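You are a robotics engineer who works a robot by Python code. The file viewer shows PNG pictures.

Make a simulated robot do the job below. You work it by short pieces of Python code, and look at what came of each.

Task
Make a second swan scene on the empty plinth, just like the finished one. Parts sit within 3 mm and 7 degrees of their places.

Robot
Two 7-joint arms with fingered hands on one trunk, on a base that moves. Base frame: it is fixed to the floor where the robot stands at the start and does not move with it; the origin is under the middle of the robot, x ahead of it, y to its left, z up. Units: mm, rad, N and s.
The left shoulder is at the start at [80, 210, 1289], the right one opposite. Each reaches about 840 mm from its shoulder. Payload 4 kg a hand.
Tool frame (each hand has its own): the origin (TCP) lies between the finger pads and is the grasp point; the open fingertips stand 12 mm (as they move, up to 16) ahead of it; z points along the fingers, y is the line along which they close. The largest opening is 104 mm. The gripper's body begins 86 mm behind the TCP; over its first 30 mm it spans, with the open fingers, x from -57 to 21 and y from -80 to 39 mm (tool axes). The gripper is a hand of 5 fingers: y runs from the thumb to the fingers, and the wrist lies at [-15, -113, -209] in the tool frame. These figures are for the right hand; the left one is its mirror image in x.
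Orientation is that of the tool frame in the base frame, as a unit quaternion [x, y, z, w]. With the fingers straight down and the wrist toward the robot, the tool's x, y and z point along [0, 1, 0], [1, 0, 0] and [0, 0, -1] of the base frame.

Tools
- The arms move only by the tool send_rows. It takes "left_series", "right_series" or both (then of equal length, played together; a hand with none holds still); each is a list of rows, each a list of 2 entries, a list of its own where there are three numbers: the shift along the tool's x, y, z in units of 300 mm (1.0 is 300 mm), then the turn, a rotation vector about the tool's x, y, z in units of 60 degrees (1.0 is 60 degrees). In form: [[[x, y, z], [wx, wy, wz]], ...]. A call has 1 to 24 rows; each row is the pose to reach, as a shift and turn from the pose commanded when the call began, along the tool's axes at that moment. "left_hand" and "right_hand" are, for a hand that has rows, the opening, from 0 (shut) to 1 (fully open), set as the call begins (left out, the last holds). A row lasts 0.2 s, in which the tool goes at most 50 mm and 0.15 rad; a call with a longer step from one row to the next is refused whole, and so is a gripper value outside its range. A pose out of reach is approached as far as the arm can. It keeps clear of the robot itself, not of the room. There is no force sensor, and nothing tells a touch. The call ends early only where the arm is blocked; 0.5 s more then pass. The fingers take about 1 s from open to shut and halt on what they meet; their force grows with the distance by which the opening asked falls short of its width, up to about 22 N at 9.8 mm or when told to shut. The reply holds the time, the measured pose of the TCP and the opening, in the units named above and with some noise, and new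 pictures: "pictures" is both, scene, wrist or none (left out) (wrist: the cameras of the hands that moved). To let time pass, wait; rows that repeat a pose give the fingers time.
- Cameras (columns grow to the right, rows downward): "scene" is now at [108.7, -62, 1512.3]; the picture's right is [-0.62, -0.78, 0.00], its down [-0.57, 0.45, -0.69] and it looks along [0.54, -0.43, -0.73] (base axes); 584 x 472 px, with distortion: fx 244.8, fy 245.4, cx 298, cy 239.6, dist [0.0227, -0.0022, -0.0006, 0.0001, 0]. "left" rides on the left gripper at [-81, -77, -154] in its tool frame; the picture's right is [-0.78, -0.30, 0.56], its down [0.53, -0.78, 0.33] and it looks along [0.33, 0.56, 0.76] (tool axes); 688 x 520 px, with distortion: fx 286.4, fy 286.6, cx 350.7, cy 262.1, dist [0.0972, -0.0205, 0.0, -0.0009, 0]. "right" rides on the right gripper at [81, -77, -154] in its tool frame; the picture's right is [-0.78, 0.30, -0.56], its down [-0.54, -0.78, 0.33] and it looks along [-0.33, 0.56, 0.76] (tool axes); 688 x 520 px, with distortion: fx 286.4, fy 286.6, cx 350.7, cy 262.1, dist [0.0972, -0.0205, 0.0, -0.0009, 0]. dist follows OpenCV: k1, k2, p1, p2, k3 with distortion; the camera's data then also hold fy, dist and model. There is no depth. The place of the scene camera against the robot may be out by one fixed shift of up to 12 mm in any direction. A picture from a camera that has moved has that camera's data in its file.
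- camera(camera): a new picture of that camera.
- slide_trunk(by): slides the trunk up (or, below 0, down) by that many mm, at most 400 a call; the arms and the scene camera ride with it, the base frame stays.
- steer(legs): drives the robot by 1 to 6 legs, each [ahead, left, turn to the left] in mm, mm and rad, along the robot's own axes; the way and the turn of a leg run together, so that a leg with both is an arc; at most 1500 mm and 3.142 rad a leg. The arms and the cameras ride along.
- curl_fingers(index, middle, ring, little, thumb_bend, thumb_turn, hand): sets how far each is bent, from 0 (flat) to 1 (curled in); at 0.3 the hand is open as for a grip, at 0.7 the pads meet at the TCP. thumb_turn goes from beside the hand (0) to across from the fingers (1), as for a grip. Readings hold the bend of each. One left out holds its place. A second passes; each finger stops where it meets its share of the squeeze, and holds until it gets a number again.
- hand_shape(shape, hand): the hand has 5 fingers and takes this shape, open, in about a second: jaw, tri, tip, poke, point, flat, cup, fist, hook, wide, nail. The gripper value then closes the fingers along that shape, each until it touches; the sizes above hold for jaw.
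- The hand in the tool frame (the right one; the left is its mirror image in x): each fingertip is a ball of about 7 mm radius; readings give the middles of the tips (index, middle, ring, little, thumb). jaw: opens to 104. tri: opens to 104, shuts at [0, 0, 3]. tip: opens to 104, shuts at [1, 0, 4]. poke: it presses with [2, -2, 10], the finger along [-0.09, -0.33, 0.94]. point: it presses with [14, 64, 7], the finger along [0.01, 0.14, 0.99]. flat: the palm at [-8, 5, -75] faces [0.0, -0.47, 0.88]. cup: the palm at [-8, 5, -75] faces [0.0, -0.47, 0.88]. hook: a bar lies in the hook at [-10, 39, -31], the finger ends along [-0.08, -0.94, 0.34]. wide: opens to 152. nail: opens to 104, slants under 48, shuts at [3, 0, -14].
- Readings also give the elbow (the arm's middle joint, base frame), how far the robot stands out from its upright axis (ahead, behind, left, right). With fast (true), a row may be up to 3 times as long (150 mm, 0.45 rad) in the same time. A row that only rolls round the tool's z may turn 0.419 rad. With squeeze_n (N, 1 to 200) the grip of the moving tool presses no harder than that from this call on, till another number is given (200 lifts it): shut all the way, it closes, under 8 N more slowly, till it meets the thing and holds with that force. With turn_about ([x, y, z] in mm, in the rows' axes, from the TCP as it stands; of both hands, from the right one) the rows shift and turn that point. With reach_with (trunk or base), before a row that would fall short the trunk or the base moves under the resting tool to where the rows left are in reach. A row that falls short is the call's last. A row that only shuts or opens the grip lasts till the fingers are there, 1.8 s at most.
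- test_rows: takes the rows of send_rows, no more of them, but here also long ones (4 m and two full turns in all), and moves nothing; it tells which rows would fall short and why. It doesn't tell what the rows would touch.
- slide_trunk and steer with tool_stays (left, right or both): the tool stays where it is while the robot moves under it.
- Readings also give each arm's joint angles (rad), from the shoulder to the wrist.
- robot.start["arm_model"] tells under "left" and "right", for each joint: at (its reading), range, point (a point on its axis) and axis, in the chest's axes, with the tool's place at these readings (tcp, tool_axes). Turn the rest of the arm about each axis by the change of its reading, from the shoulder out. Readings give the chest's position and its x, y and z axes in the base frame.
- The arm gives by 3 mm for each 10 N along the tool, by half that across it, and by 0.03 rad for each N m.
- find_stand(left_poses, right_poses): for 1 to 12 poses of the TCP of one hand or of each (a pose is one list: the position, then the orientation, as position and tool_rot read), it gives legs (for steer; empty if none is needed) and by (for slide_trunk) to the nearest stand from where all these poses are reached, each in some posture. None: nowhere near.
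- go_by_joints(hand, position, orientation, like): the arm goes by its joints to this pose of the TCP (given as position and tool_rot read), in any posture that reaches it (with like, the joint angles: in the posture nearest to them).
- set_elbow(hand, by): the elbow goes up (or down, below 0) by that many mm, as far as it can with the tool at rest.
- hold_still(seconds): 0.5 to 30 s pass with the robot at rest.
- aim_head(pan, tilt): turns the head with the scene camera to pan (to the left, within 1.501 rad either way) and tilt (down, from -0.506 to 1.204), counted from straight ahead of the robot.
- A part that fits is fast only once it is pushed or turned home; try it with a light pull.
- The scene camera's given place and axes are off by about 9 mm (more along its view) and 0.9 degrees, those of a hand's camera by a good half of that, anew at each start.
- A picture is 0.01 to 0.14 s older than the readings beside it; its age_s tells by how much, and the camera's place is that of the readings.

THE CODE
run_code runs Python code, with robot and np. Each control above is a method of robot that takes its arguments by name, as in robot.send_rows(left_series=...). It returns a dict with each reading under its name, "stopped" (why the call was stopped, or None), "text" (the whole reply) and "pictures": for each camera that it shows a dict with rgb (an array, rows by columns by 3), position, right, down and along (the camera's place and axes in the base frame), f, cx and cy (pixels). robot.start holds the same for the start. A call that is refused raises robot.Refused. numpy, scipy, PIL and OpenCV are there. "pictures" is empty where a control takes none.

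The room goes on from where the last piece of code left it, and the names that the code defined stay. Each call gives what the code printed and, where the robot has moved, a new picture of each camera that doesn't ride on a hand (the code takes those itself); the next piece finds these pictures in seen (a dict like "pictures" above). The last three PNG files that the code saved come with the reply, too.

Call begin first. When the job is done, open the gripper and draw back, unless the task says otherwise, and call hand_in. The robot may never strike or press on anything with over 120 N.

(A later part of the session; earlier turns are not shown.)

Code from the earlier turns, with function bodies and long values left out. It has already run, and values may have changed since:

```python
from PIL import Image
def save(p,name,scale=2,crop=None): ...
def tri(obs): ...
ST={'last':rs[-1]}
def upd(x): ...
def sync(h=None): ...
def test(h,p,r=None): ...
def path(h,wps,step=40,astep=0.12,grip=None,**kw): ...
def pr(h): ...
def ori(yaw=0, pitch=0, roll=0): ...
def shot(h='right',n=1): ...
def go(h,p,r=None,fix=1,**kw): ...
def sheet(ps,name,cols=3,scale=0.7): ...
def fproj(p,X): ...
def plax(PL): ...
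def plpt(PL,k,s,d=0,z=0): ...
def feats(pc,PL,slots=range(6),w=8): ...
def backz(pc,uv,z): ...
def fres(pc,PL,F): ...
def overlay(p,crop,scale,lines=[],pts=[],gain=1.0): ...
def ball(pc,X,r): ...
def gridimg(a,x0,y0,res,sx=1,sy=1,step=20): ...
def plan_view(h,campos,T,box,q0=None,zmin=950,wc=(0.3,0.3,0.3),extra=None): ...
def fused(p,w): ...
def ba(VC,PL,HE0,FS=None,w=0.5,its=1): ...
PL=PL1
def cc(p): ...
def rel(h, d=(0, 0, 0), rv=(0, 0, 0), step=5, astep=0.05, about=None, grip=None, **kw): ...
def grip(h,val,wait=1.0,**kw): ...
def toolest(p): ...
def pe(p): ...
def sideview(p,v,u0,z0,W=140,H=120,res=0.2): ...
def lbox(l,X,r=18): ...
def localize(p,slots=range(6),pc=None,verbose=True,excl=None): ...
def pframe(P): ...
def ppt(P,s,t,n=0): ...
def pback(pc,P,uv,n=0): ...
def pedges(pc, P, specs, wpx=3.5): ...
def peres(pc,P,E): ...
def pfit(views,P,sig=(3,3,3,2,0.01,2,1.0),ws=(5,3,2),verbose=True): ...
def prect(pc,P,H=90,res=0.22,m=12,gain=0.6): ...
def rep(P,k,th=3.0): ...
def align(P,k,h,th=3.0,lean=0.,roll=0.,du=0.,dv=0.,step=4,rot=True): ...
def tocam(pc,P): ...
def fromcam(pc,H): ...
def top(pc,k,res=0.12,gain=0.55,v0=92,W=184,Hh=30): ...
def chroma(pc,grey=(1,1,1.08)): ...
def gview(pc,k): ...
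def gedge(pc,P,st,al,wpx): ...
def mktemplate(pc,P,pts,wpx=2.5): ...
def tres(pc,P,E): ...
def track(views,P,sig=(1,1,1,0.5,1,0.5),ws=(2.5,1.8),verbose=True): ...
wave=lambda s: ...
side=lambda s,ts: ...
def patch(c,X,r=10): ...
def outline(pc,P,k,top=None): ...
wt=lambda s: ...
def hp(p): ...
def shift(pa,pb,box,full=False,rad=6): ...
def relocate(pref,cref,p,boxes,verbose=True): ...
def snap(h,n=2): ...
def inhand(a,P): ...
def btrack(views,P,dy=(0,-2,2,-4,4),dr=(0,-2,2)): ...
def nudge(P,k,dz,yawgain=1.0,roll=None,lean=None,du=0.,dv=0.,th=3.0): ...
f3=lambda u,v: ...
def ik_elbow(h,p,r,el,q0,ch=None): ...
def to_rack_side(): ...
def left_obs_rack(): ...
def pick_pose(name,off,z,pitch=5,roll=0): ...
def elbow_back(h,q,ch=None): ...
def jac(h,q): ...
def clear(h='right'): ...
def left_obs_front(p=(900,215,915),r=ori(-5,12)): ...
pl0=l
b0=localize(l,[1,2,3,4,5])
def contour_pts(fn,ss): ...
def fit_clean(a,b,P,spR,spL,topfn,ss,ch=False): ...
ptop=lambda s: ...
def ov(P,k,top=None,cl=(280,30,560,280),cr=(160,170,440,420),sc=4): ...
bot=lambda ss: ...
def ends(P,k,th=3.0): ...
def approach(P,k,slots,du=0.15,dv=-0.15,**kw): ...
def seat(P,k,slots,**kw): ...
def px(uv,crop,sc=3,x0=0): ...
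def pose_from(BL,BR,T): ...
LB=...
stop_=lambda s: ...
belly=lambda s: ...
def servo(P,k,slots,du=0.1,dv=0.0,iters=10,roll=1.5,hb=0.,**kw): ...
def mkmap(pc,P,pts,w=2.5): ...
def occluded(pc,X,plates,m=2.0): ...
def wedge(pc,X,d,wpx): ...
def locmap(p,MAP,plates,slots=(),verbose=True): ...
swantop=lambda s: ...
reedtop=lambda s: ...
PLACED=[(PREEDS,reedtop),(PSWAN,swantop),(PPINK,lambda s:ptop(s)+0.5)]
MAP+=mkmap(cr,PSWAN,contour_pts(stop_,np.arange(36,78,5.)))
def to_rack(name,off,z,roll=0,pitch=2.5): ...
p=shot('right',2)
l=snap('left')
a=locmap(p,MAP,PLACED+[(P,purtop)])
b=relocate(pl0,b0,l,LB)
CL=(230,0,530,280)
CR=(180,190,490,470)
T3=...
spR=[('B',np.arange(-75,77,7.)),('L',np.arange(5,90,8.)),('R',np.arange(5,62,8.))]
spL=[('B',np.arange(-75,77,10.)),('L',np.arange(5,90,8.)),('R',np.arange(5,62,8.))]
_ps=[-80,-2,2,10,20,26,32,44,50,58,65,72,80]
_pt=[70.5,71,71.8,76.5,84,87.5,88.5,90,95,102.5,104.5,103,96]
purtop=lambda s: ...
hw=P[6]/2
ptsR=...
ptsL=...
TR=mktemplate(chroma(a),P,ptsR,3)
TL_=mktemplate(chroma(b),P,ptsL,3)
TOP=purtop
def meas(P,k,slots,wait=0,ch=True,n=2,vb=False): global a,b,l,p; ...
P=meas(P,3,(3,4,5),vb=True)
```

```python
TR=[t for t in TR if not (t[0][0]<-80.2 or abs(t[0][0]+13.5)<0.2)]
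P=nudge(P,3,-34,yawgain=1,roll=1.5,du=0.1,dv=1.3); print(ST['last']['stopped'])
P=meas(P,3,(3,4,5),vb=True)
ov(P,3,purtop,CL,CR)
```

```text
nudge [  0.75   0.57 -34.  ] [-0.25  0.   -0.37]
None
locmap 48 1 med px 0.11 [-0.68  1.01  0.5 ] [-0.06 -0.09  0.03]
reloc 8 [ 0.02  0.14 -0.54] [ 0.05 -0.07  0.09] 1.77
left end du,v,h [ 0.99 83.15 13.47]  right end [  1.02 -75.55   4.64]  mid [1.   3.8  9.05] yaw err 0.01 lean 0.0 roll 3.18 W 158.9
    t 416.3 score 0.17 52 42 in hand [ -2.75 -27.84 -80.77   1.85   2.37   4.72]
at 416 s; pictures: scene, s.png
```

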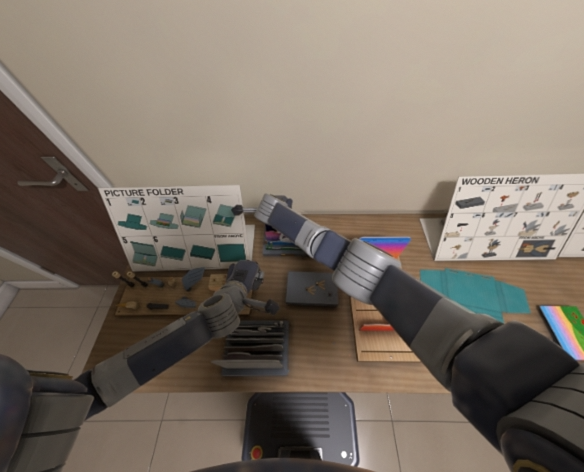

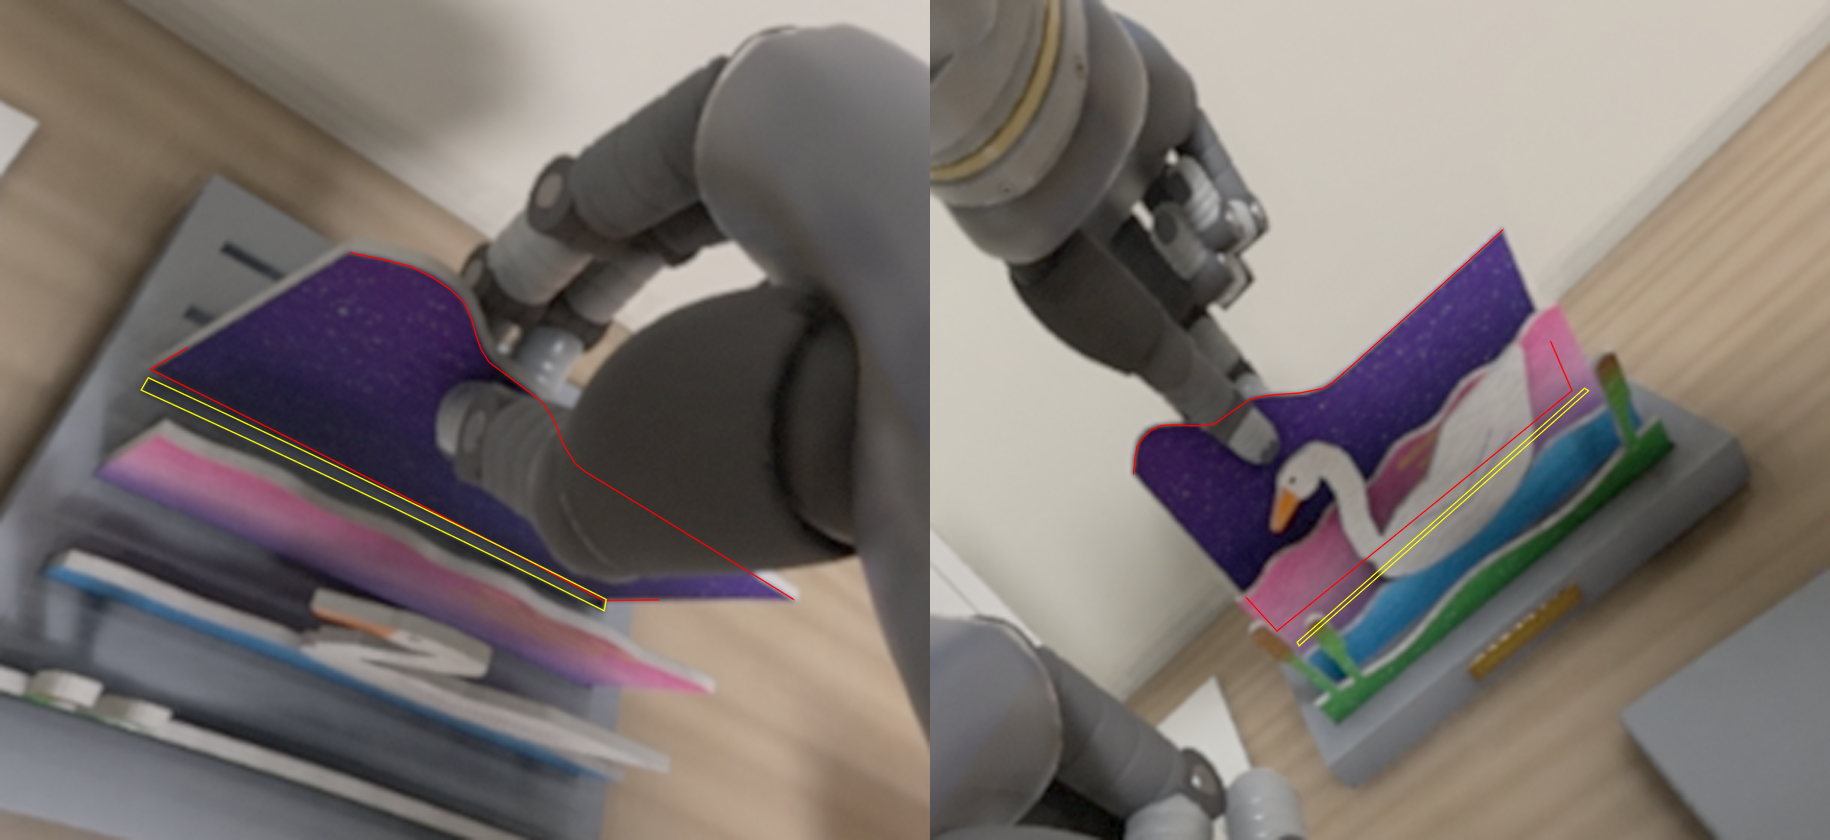

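```python
sheet([overlay(p,np.array((255,100,355,170)),9,[],gain=4),overlay(p,np.array((255,100,355,170)),9,outline(a,P,3,purtop),gain=4),overlay(p,np.array((360,155,460,225)),9,[],gain=4),overlay(p,np.array((360,155,460,225)),9,outline(a,P,3,purtop),gain=4)],'s.png',2,1)
```

```text
at 416 s; pictures: s.png
```

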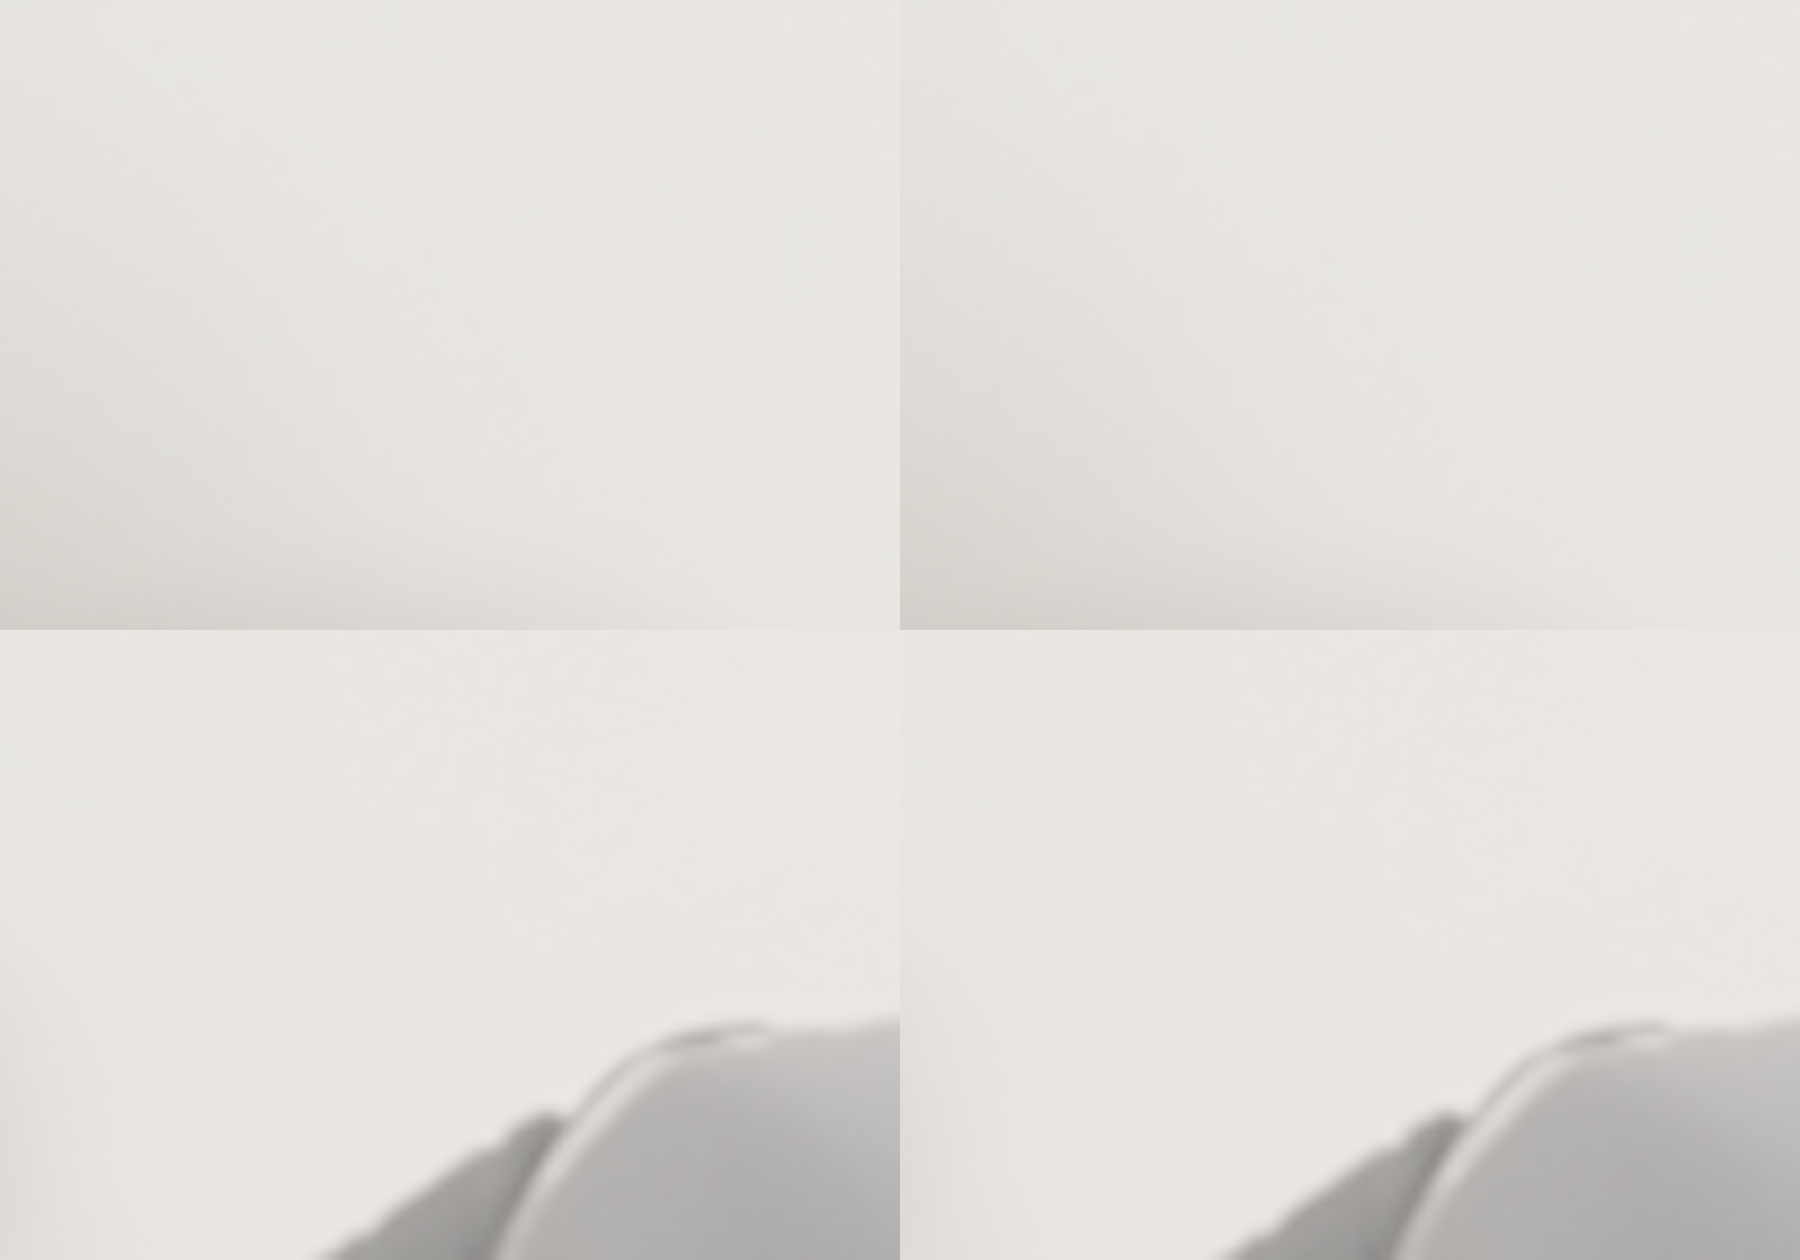

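```python
def zoomends(P,k,top,g=2.6):
    ims=[]
    for s in (62,-62):
        c=fproj(a,plpt(PL,k,s)).ravel(); bx=np.array([c[0]-45,c[1]-32,c[0]+45,c[1]+32]).astype(int)
        ims+= [overlay(p,bx,9,[],gain=g),overlay(p,bx,9,outline(a,P,k,top),gain=g)]
    sheet(ims,'s.png',2,1)
zoomends(P,3,purtop)
```

```text
at 416 s; pictures: s.png
```

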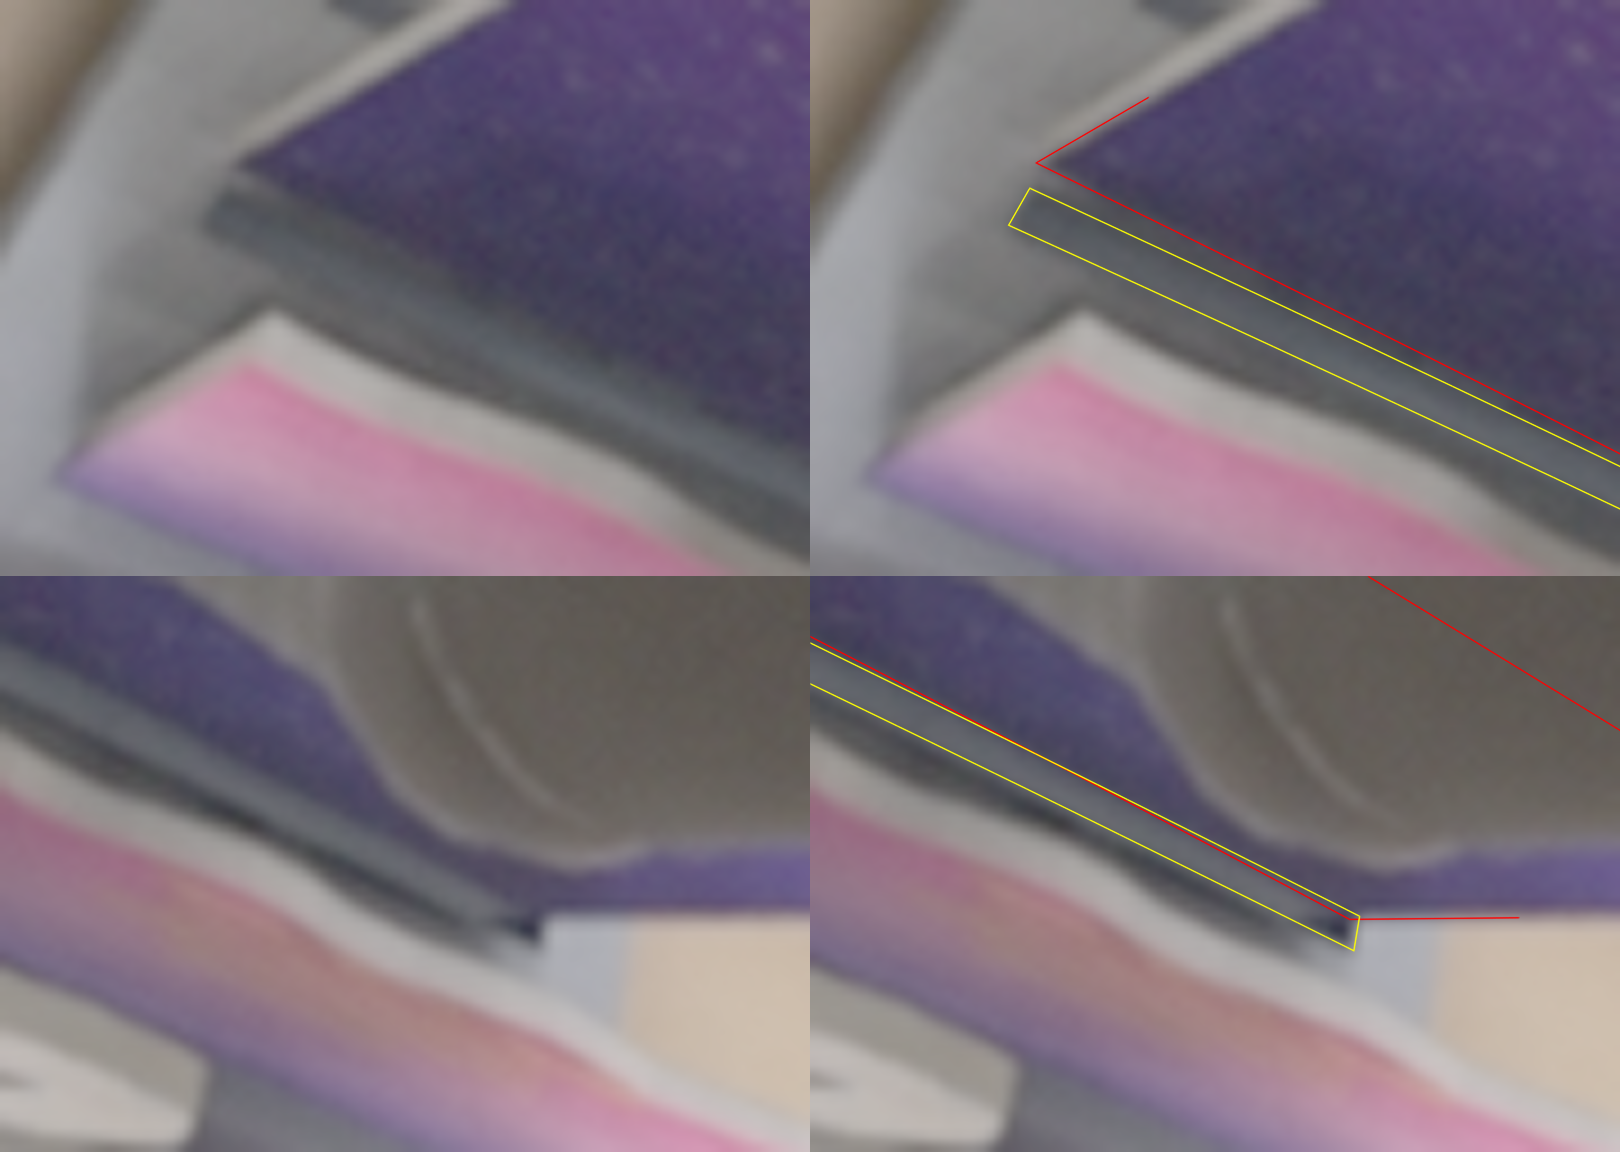

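```python
P,ok=servo(P,3,(3,),du=0.1,dv=0,iters=8,roll=1.8,hb=0.8)
print(ok); pr('right'); zoomends(P,3,purtop)
```

```text
left end du,v,h [ 0.78 83.14 13.48]  right end [  1.01 -75.56   4.65]  mid [0.9  3.79 9.06] yaw err 0.08 lean 0.1 roll 3.19 W 158.9
    t 416.3 score 0.17 52 42 in hand [ -2.9  -27.74 -80.38   1.9    2.35   4.72]
  nudge [-0.67 -2.12 -3.35] [-1.39  0.   -0.07]
left end du,v,h [ 1.08 81.    8.4 ]  right end [  0.53 -77.88   3.89]  mid [0.8  1.56 6.14] yaw err -0.20 lean 0.3 roll 1.63 W 158.9
    t 416.9 score 0.21 52 41 in hand [ -2.67 -27.94 -81.62   1.74   2.54   4.91]
  nudge [-0.3  -0.16 -5.49] [ 0.  0. -0.]
left end du,v,h [-0.59 80.19  3.13]  right end [ -0.53 -78.67  -2.07]  mid [-0.56  0.76  0.53] yaw err 0.02 lean 0.4 roll 1.87 W 158.9
    t 417.8 score 0.11 28 39 in hand [ -2.96 -27.74 -80.99   1.92   2.6    4.81]
  nudge [ 0.47 -1.01 -0.33] [ 0.    0.   -0.02]
left end du,v,h [ 0.28 79.59  2.71]  right end [ -0.04 -79.27  -2.44]  mid [0.12 0.16 0.14] yaw err -0.11 lean 0.4 roll 1.86 W 158.9
    t 418.2 score 0.10 28 39 in hand [ -2.84 -28.01 -81.58   1.78   2.68   4.77]
  nudge [-0.01 -0.29 -2.5 ] [0.   0.   0.07]
left end du,v,h [-1.31 79.75  0.91]  right end [ -0.24 -79.06  -5.46]  mid [-0.78  0.35 -2.27] yaw err 0.38 lean 1.2 roll 2.30 W 158.9
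    t 419.3 score 0.12 26 38 in hand [ -4.19 -26.96 -80.84   2.17   3.36   5.19]
  nudge [ 0.44 -0.41 -2.5 ] [ 0.    0.   -0.23]
left end du,v,h [-0.17 79.39 -1.36]  right end [ -0.36 -79.38  -8.78]  mid [-0.26  0.   -5.07] yaw err -0.07 lean 1.1 roll 2.68 W 158.9
    t 420.0 score 0.14 26 37 in hand [ -3.77 -26.18 -82.31   1.84   3.36   6.11]
IN
True
right [1129.31  157.11  897.6 ] rot vs DOWN(deg) [-3.15 -2.57 -1.42] cmd [1129.31  157.11  897.6 ] w 0.2 q [-0.513, 1.012, -0.789, 0.155, 0.012, -0.703, 1.103] chest z 1390.3
at 420 s; pictures: scene, s.png
```

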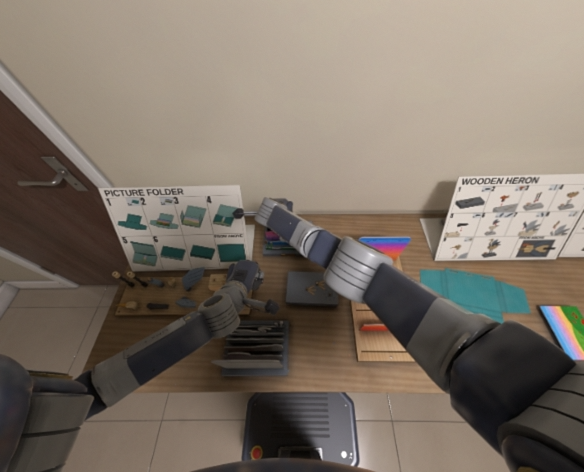

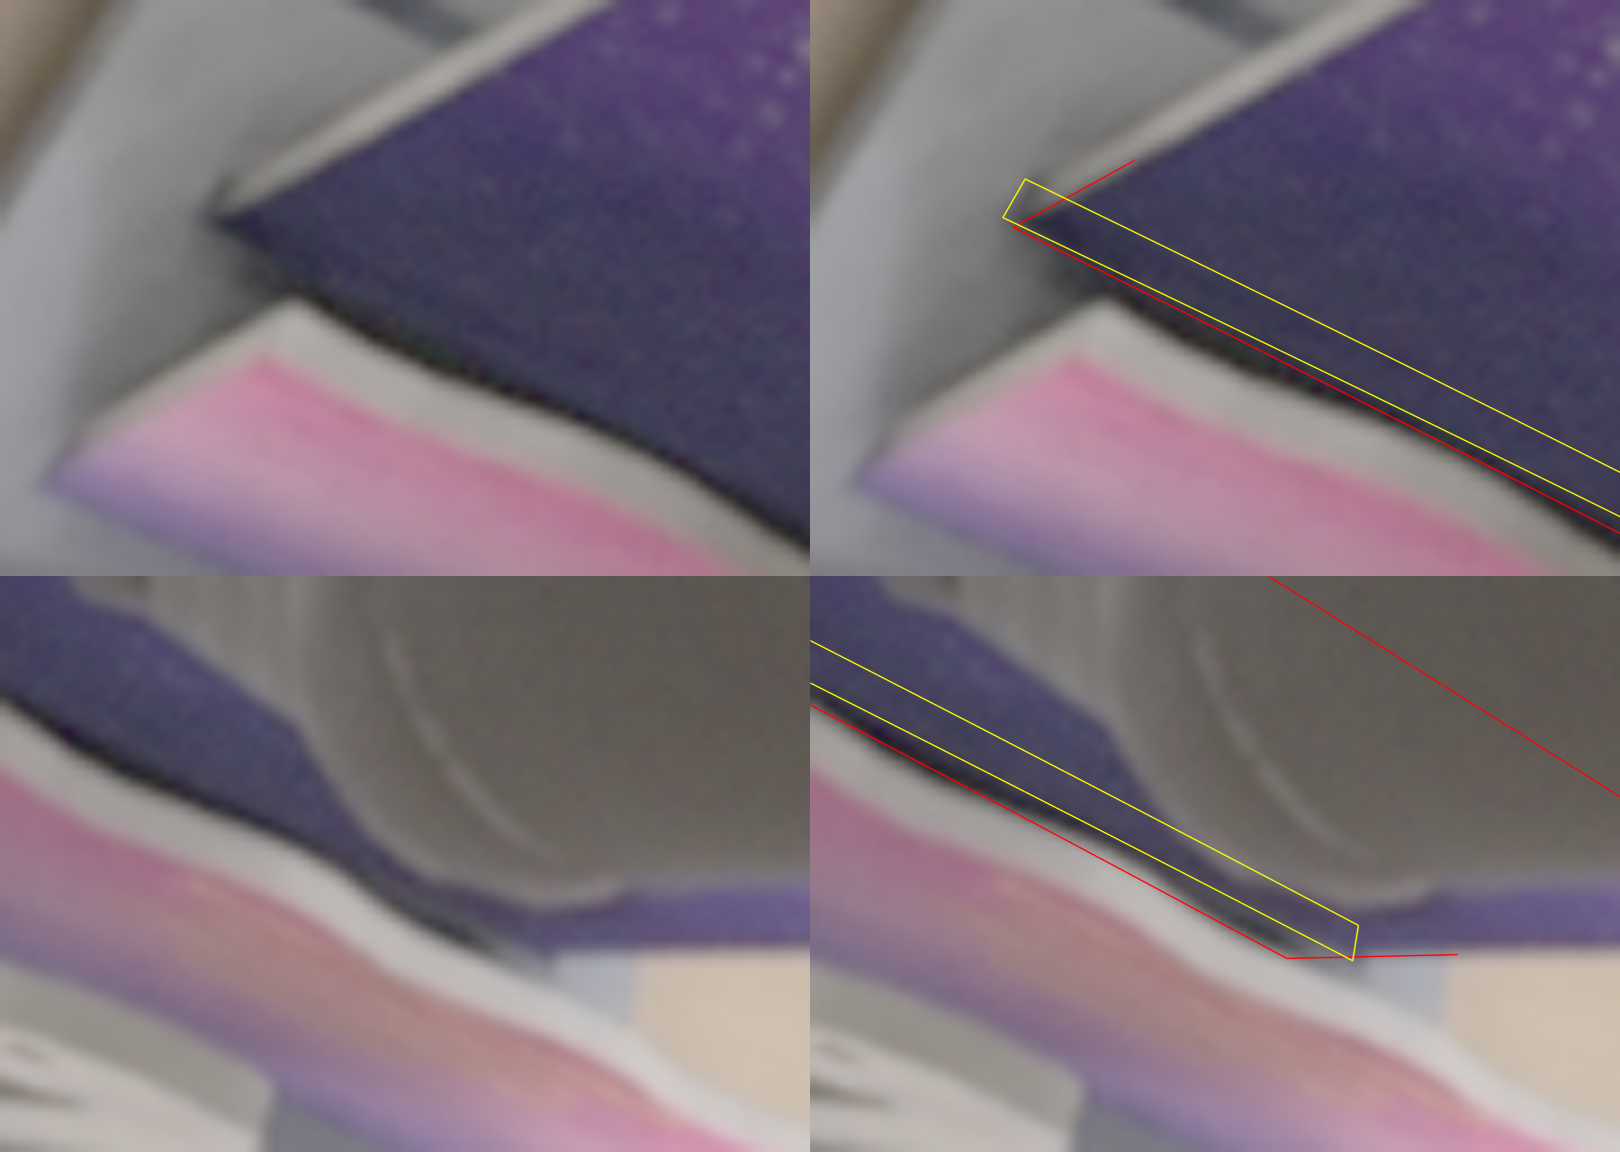

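```python
P=seat(P,3,()); pr('right'); ov(P,3,purtop,CL,CR)
```

```text
left end du,v,h [-2.27 79.64 -4.8 ]  right end [ -1.16 -79.18 -10.88]  mid [-1.72  0.23 -7.84] yaw err 0.40 lean 0.4 roll 2.19 W 158.9
    t 420.6 score 0.19 25 37 in hand [ -3.94 -24.98 -81.97   2.49   3.24   6.31]
left end du,v,h [ 0.47 79.56 -8.77]  right end [ -0.06 -79.36 -11.03]  mid [ 0.2  0.1 -9.9] yaw err -0.19 lean -0.5 roll 0.81 W 158.9
    t 421.3 score 0.10 23 35 in hand [ -2.69 -27.27 -82.15   1.99   2.79   5.33]
left end du,v,h [-3.41 79.61 -8.69]  right end [ -1.59 -79.29 -11.8 ]  mid [ -2.5    0.16 -10.25] yaw err 0.66 lean 0.0 roll 1.12 W 158.9
    t 422.0 score 0.22 24 32 in hand [ -4.22 -25.28 -81.91   2.74   3.39   6.01]
right [1125.68  160.1   892.1 ] rot vs DOWN(deg) [-4.82 -3.79 -1.83] cmd [1125.68  160.1   892.1 ] w 0.0 q [-0.576, 1.035, -0.81, 0.054, -0.017, -0.674, 1.171] chest z 1390.3
at 422 s; pictures: scene, s.png
```

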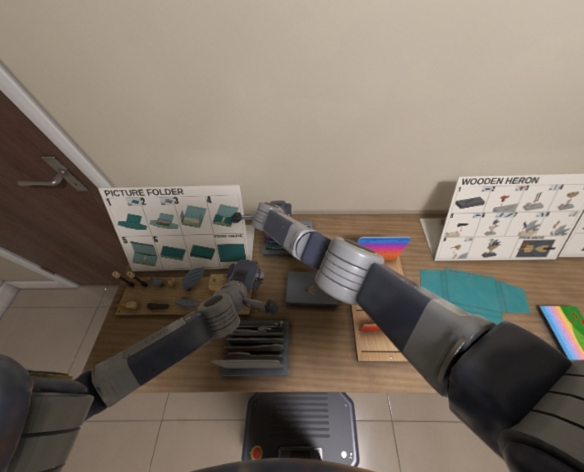

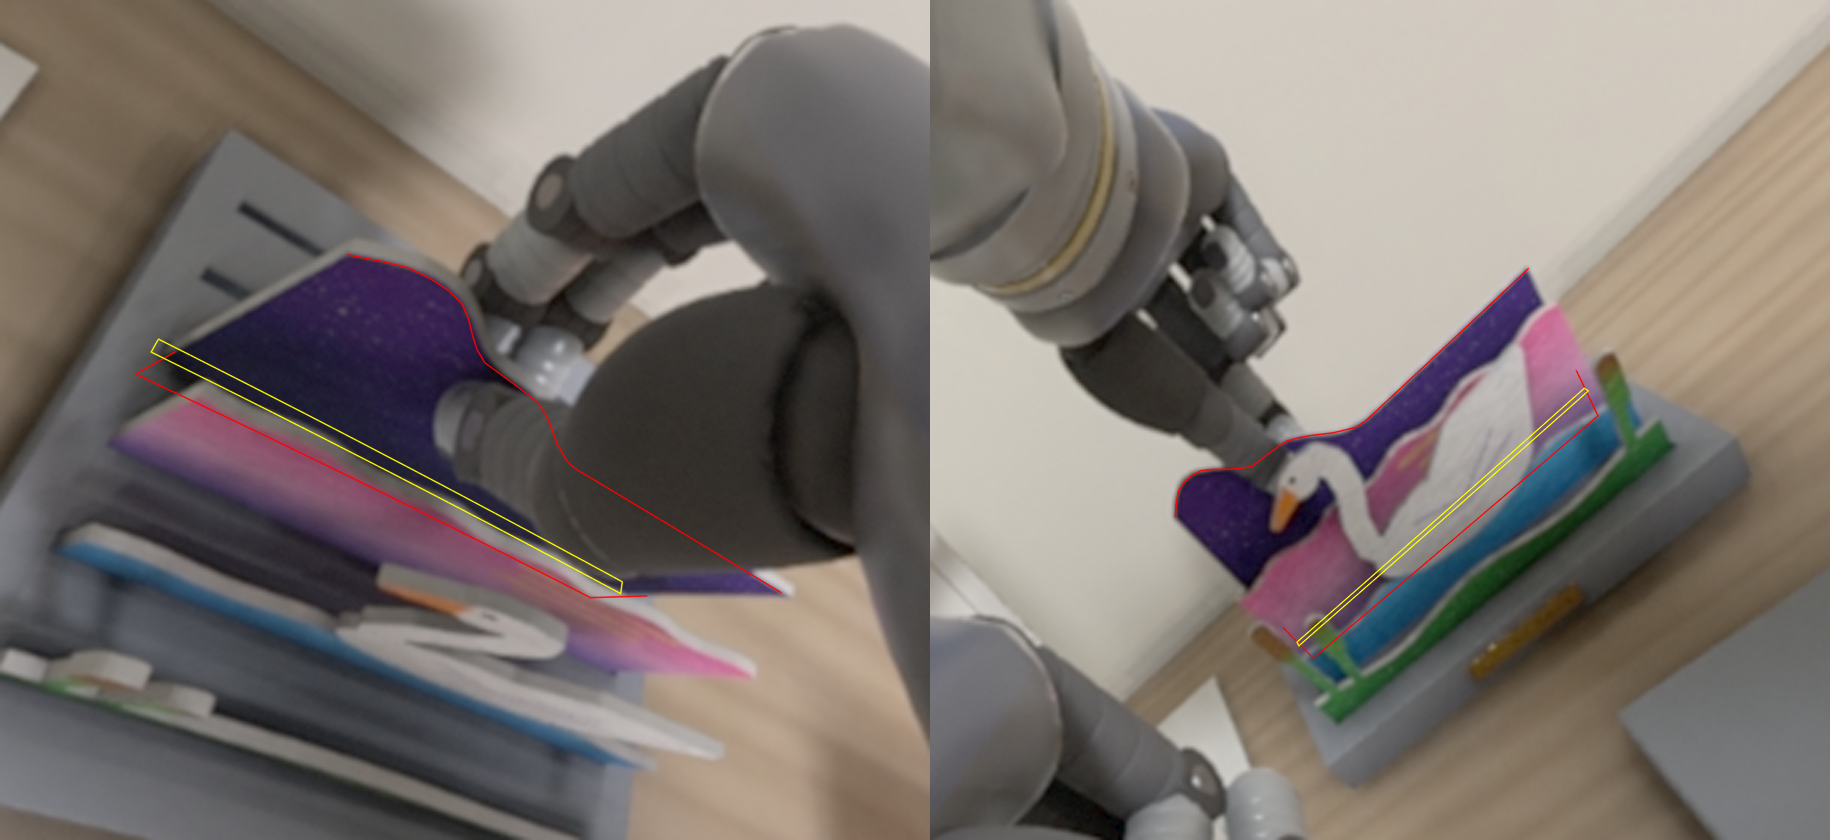

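```python
x=rel('right',(2.2,0,0),step=1.2); print(x['stopped']); P[0]=1126.9;P[3]=0.29; P=meas(P,3,(4,5),vb=True)
x=rel('right',(0,0,-1.5),(-0.5,0,0),step=1.2,about=ppt(P,0,0,1.5)); print(x['stopped']); P[0]=1126.9;P[3]=0.29;P[2]-=1;P[5]-=0.5; P=meas(P,3,(4,5),vb=True); pr('right'); ov(P,3,purtop,CL,CR)
```

```text
None
locmap 41 1 med px 0.22 [-0.6  -1.19  0.73] [-0.03 -0.02  0.23]
reloc 6 [0.22 0.15 0.03] [0.03 0.03 0.09] 0.5
left end du,v,h [-4.19 79.61 -8.02]  right end [ -1.74 -79.26 -11.95]  mid [-2.96  0.18 -9.98] yaw err 0.88 lean 1.0 roll 1.42 W 158.9
    t 422.7 score 0.26 24 35 in hand [ -5.62 -24.82 -81.39   2.89   4.27   5.97]
None
locmap 41 1 med px 0.19 [-0.77 -0.11  0.54] [-0.27 -0.02  0.05]
reloc 6 [ 0.24  0.38 -0.12] [0.03 0.02 0.09] 0.59
left end du,v,h [-3.82 80.55 -7.9 ]  right end [  4.37 -78.04 -14.48]  mid [  0.28   1.26 -11.19] yaw err 2.96 lean 0.8 roll 2.37 W 158.9
    t 423.4 score 0.25 24 35 in hand [ -2.35 -22.82 -83.69   4.59   3.8    7.66]
right [1126.79  158.92  893.  ] rot vs DOWN(deg) [-5.17 -3.69 -1.36] cmd [1126.79  158.92  893.  ] w 0.0 q [-0.571, 1.035, -0.808, 0.063, -0.016, -0.679, 1.155] chest z 1390.3
at 423 s; pictures: scene, s.png
```

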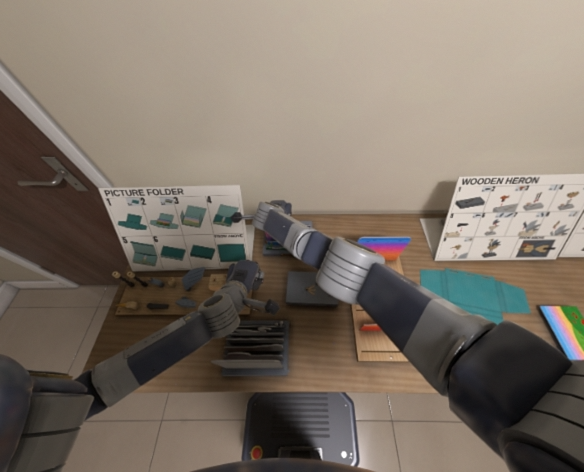

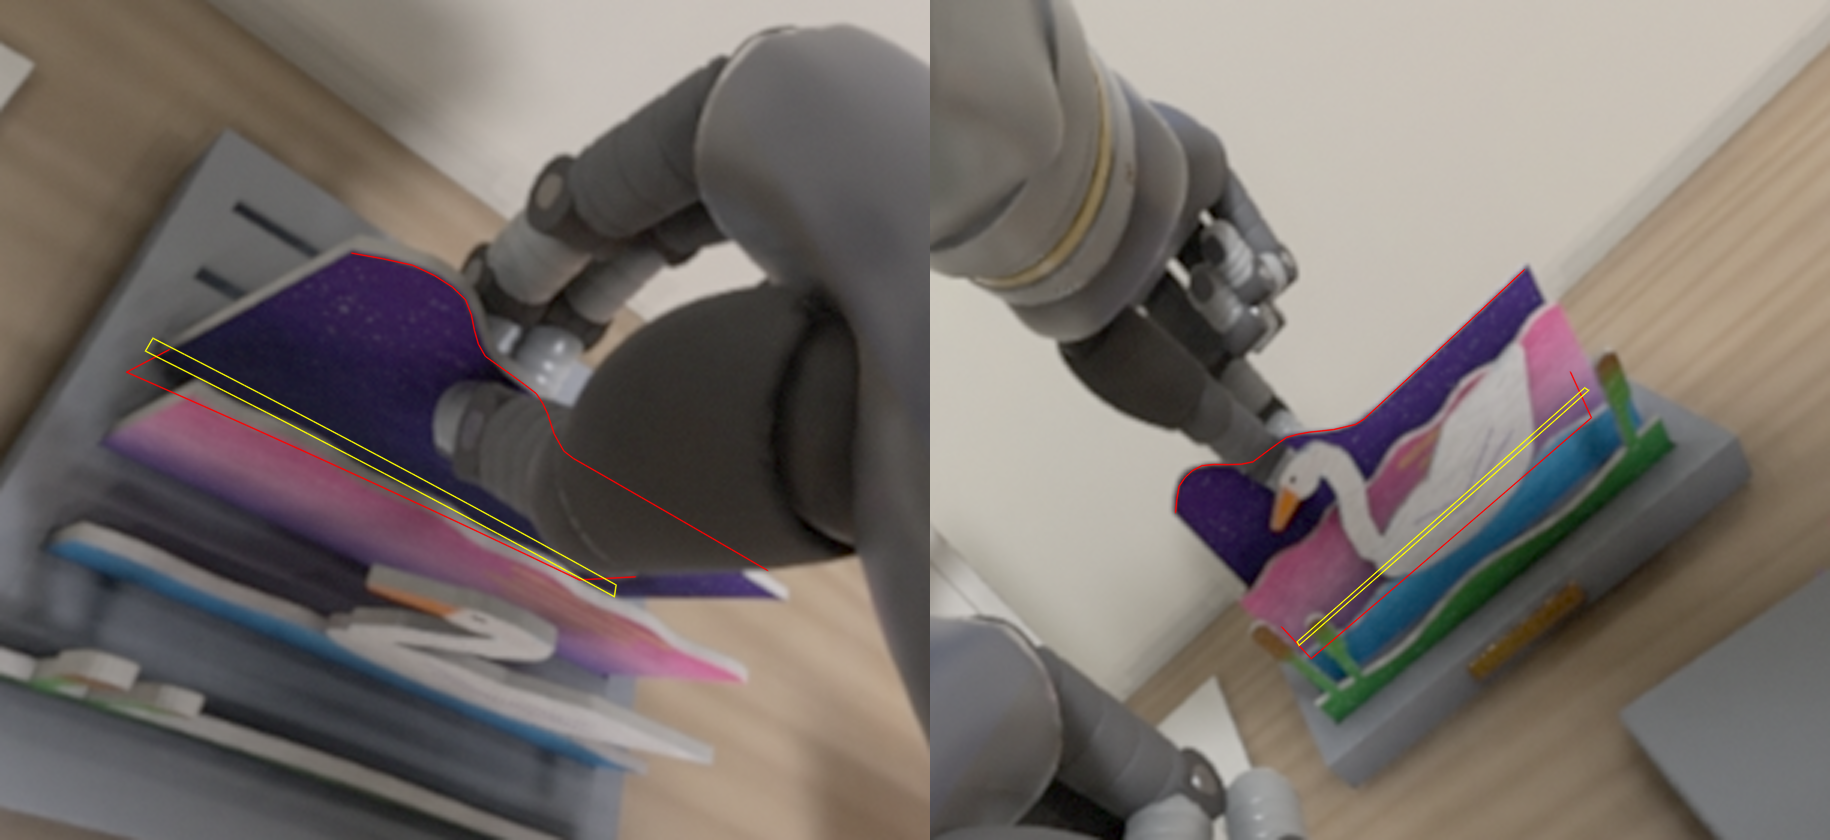

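```python
x=grip('right',0.10,4); print(x['stopped']); pr('right')
x=rel('right',(0,0,12),step=4); print(x['stopped'])
if not x['stopped']:
    x=rel('right',(0,0,50),step=10); print(x['stopped'])
P=np.array([1126.9,127.7,810.4,0.29,0,0,158.9])
P=meas(P,3,(4,5),wait=0.5,vb=True); pr('right'); ov(P,3,purtop,CL,CR)
```

```text
width 8.6 [[8.8, 11.4, 3.8], [-7.8, 12.8, 4.4], [-24.9, -7.2, -56.2], [-36.2, -7.6, -61.6], [0.6, -13.4, 3.1]]
None
right [1127.08  160.1   891.8 ] rot vs DOWN(deg) [-5.23 -3.78 -1.51] cmd [1126.79  158.92  893.  ] w 8.6 q [-0.574, 1.037, -0.808, 0.056, -0.016, -0.675, 1.157] chest z 1390.3
None
None
locmap 66 5 med px 0.1 [-0.51  0.11  0.95] [-0.1  -0.07 -0.04]
reloc 9 [ 0.06  0.31 -0.03] [0.04 0.   0.04] 1.91
left end du,v,h [ -0.56  79.2  -11.28]  right end [ -0.28 -79.7  -11.63]  mid [ -0.42  -0.25 -11.45] yaw err 0.10 lean 0.2 roll 0.13 W 158.9
    t 431.9 score 0.16 24 32 in hand [  -7.24  -19.19 -145.03    2.01    3.48    5.2 ]
right [1127.61  159.56  953.8 ] rot vs DOWN(deg) [-5.26 -3.62 -1.42] cmd [1127.25  159.1   953.8 ] w 8.6 q [-0.384, 0.976, -0.862, 0.51, 0.023, -0.97, 1.059] chest z 1389.9
at 432 s; pictures: scene, s.png
```

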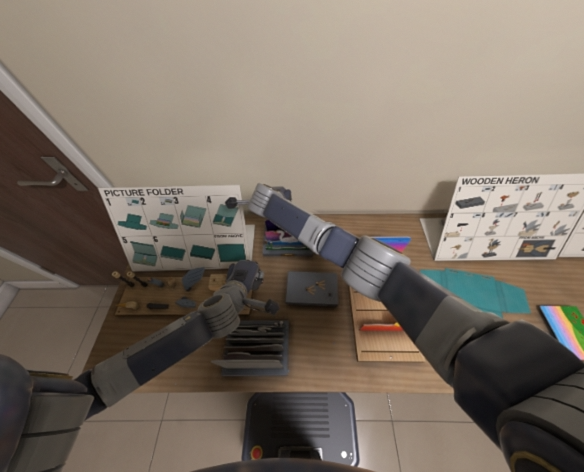

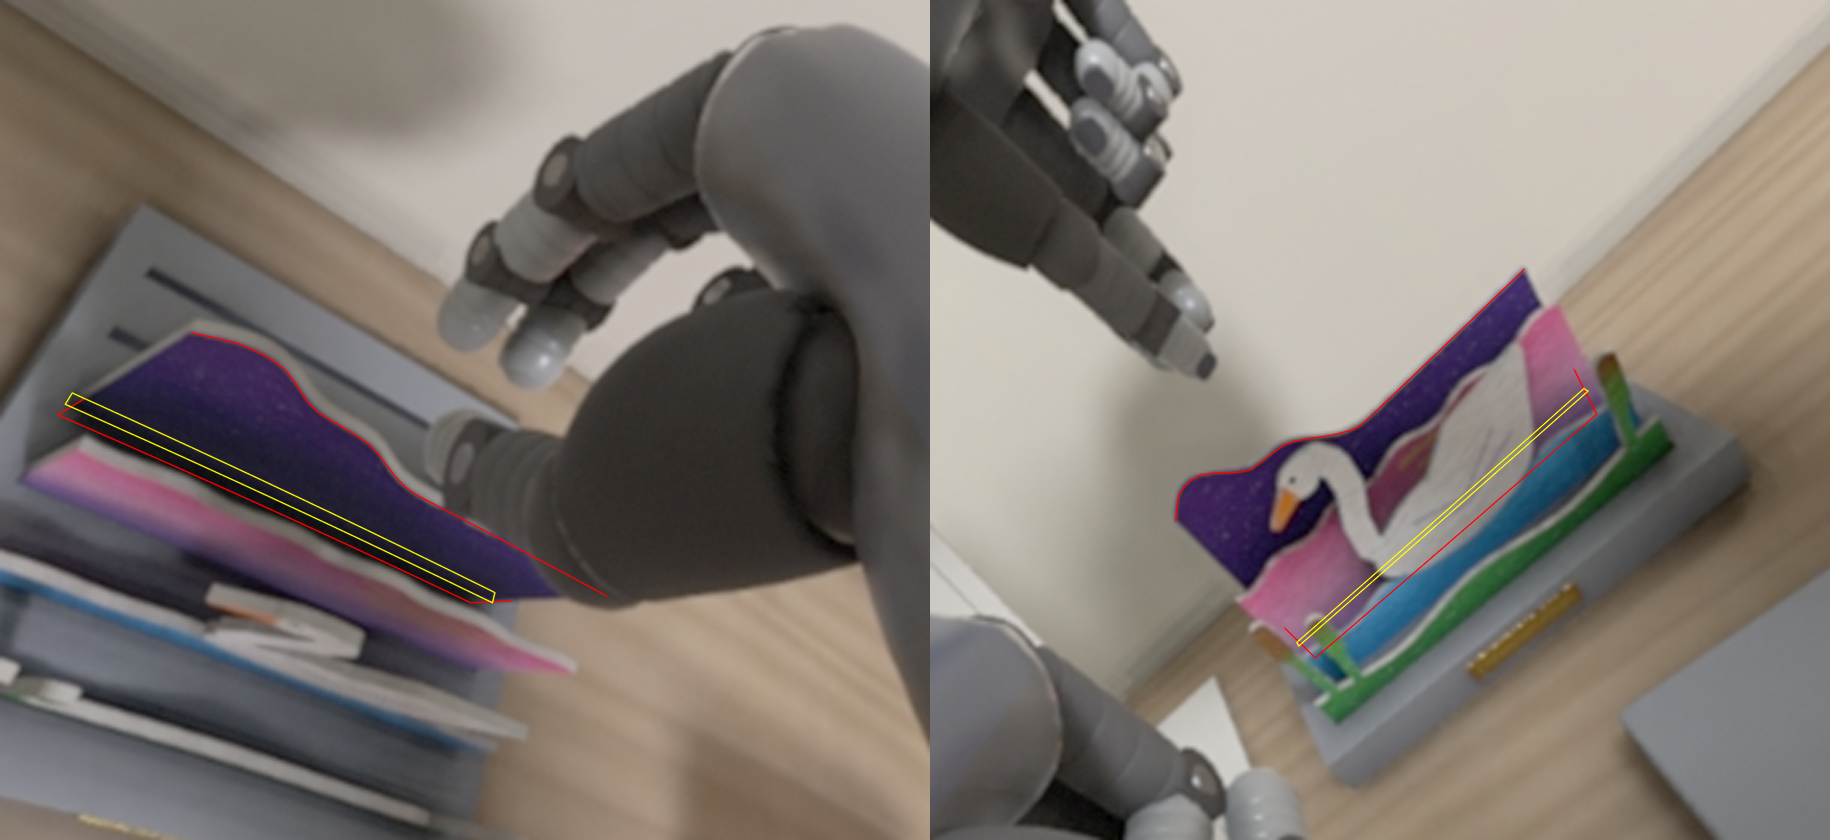

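```python
PPUR=P.copy(); PLACED.append((PPUR,purtop)); TPUR=(TR,TL_); aPUR,bPUR=a,b
```

```text
at 432 s; pictures: none, as the robot has not moved
```

```python
print(test('right',(1151,106,925),ori(0.3,2.5,-20))[:400])
sync('right'); path('right',[((1140,125,975),ori(0.3,2.5,-8)),((1151,106,950),ori(0.3,2.5,-20))],step=15)
print(clear()); pr('right')
go('right',(1151,106,925),ori(0.3,2.5,-20),step=10); print(clear()); pr('right')
p=shot('right',3); l=shot('left',2); a=locmap(p,MAP,PLACED,(4,5)); b=relocate(pl0,b0,l,LB); print(a['position'])
Pn=np.array([1148.9,127.7,810.4,0.29,0,0,159.])
ov(Pn,4,None,CL,(150,190,460,470))
```

```text
right hand would fall short: row 1 (row 1: joint 4 at its end (1 is at the shoulder); short by 10.0 mm and 0.035 rad; the last pose is in reach with the trunk moved by -150.0 mm; with reach_with the robot looks for a place from which the rows are in reach)
right fingertips at the last pose, as now bent (base frame): [[1125.0, -314.0, 918.0], [1119.0, -329.0, 924.0], [1100.0, -317.0, 985.0], [1096.
(np.float64(329.4), array([ 806.,  -19., 1241.]))
right [1150.22  107.62  949.9 ] rot vs DOWN(deg) [-19.67  -2.44  -0.22] cmd [1151.  106.  950.] w 8.6 q [-0.487, 1.094, -0.885, 0.182, 0.005, -0.949, 0.934] chest z 1389.9
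OFF right 9.137840355849834 0.00495519493835013 t: 435.1
left_position: [917.7, -124.1, 914.7]
left_tool_rot: [0.845, 0.525, 0.055, 0.089]
left_gripper_width: 95.9
left_shape: fist
left_bend: [1.0, 1.0, 1.0, 1.0, 0.86, 0.85]
left_fingertips: [[-6.1, -5.4, -57.6], [9.9, -6.9, -56.6], [24.2, -10.1, -62.5], [37.3, -10.6, -67.2], [-18.9, 18.1, -19.7]]
left_joint angles: [1.531, 0.609, -2.414, 1.784, -0.415, -0.826, 1.203]
left_elbow: [697.4, 241.1,
Traceback (most recent call last):
  File "code128", line 4, in <module>
    go('right',(1151,106,925),ori(0.3,2.5,-20),step=10); print(clear()); pr('right')
    ~~^^^^^^^^^^^^^^^^^^^^^^^^^^^^^^^^^^^^^^^^^^^^^^^^^
  File "code20", line 4, in go
    sync(h); move(h,p,r,**kw)
             ~~~~^^^^^^^^^^^^
  File "code5", line 46, in move
    def move(h,p,r=None,**kw): return path(h,[(p,r)],**kw)
                                      ~~~~^^^^^^^^^^^^^^^^
  File "code5", line 43, in path
    print('OFF',h,err,ea,x['text'][:400]); sync(h); raise RuntimeError('move fell short')
                                                    ^^^^^^^^^^^^^^^^^^^^^^^^^^^^^^^^^^^^^
RuntimeError: move fell short
at 435 s; pictures: scene
```

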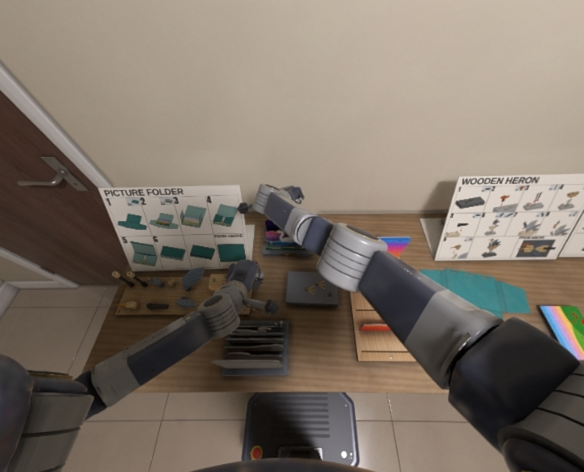

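```python
sync('right'); pr('right')
p=shot('right',3); l=shot('left',2); a=locmap(p,MAP,PLACED,(4,5)); b=relocate(pl0,b0,l,LB); print(a['position'])
Pn=np.array([1148.9,127.7,810.4,0.29,0,0,159.])
ov(Pn,4,None,CL,(150,190,460,470))
print(ST['last']['text'][:1800])
```

```text
right [1148.    104.51  933.5 ] rot vs DOWN(deg) [-19.77  -2.37  -0.22] cmd [1148.    104.51  933.5 ] w 8.6 q [-0.543, 1.11, -0.88, 0.049, 0.007, -0.866, 0.958] chest z 1389.9
locmap 56 11 med px 0.11 [-0.79  0.34  0.24] [ 0.04 -0.12  0.04]
reloc 8 [-0.06  0.13 -0.24] [ 0.04 -0.03  0.09] 1.54
[1073.62  225.67 1047.03]
t: 436.1
left_position: [917.7, -124.0, 914.7]
left_tool_rot: [0.845, 0.525, 0.055, 0.089]
left_gripper_width: 95.9
left_shape: fist
left_bend: [1.0, 1.0, 1.0, 1.0, 0.86, 0.85]
left_fingertips: [[-6.1, -5.4, -57.6], [9.9, -6.9, -56.6], [24.2, -10.1, -62.5], [37.3, -10.6, -67.2], [-18.9, 18.1, -19.7]]
left_joint angles: [1.531, 0.609, -2.414, 1.784, -0.415, -0.826, 1.203]
left_elbow: [697.4, 241.1, 1152.1]
right_position: [1108.2, -317.6, 933.7]
right_tool_rot: [0.814, 0.554, -0.129, 0.114]
right_gripper_width: 8.6
right_shape: tri
right_bend: [0.66, 0.66, 0.95, 0.96, 0.67, 1.0]
right_fingertips: [[8.8, 11.4, 3.8], [-7.8, 12.8, 4.4], [-24.9, -7.2, -56.2], [-36.2, -7.6, -61.6], [0.6, -13.4, 3.1]]
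right_joint angles: [-0.543, 1.11, -0.88, 0.049, 0.007, -0.866, 0.958]
right_elbow: [744.6, -294.7, 1244.7]
trunk travel left (down, up): [-765.0, 75.0]
robot x, y, heading: [484.0, -100.4, -0.369]
stands out: [712.0, 270.0, 471.0, 297.0]
chest position: [487.1, -101.2, 1389.9]
chest axes: [[0.9329, -0.3602, -0.0024], [0.3602, 0.9329, -0.0011], [0.0027, 0.0001, 1.0]]
head pan, tilt: [0.002, 1.002]
at 436 s; pictures: scene, s.png
```

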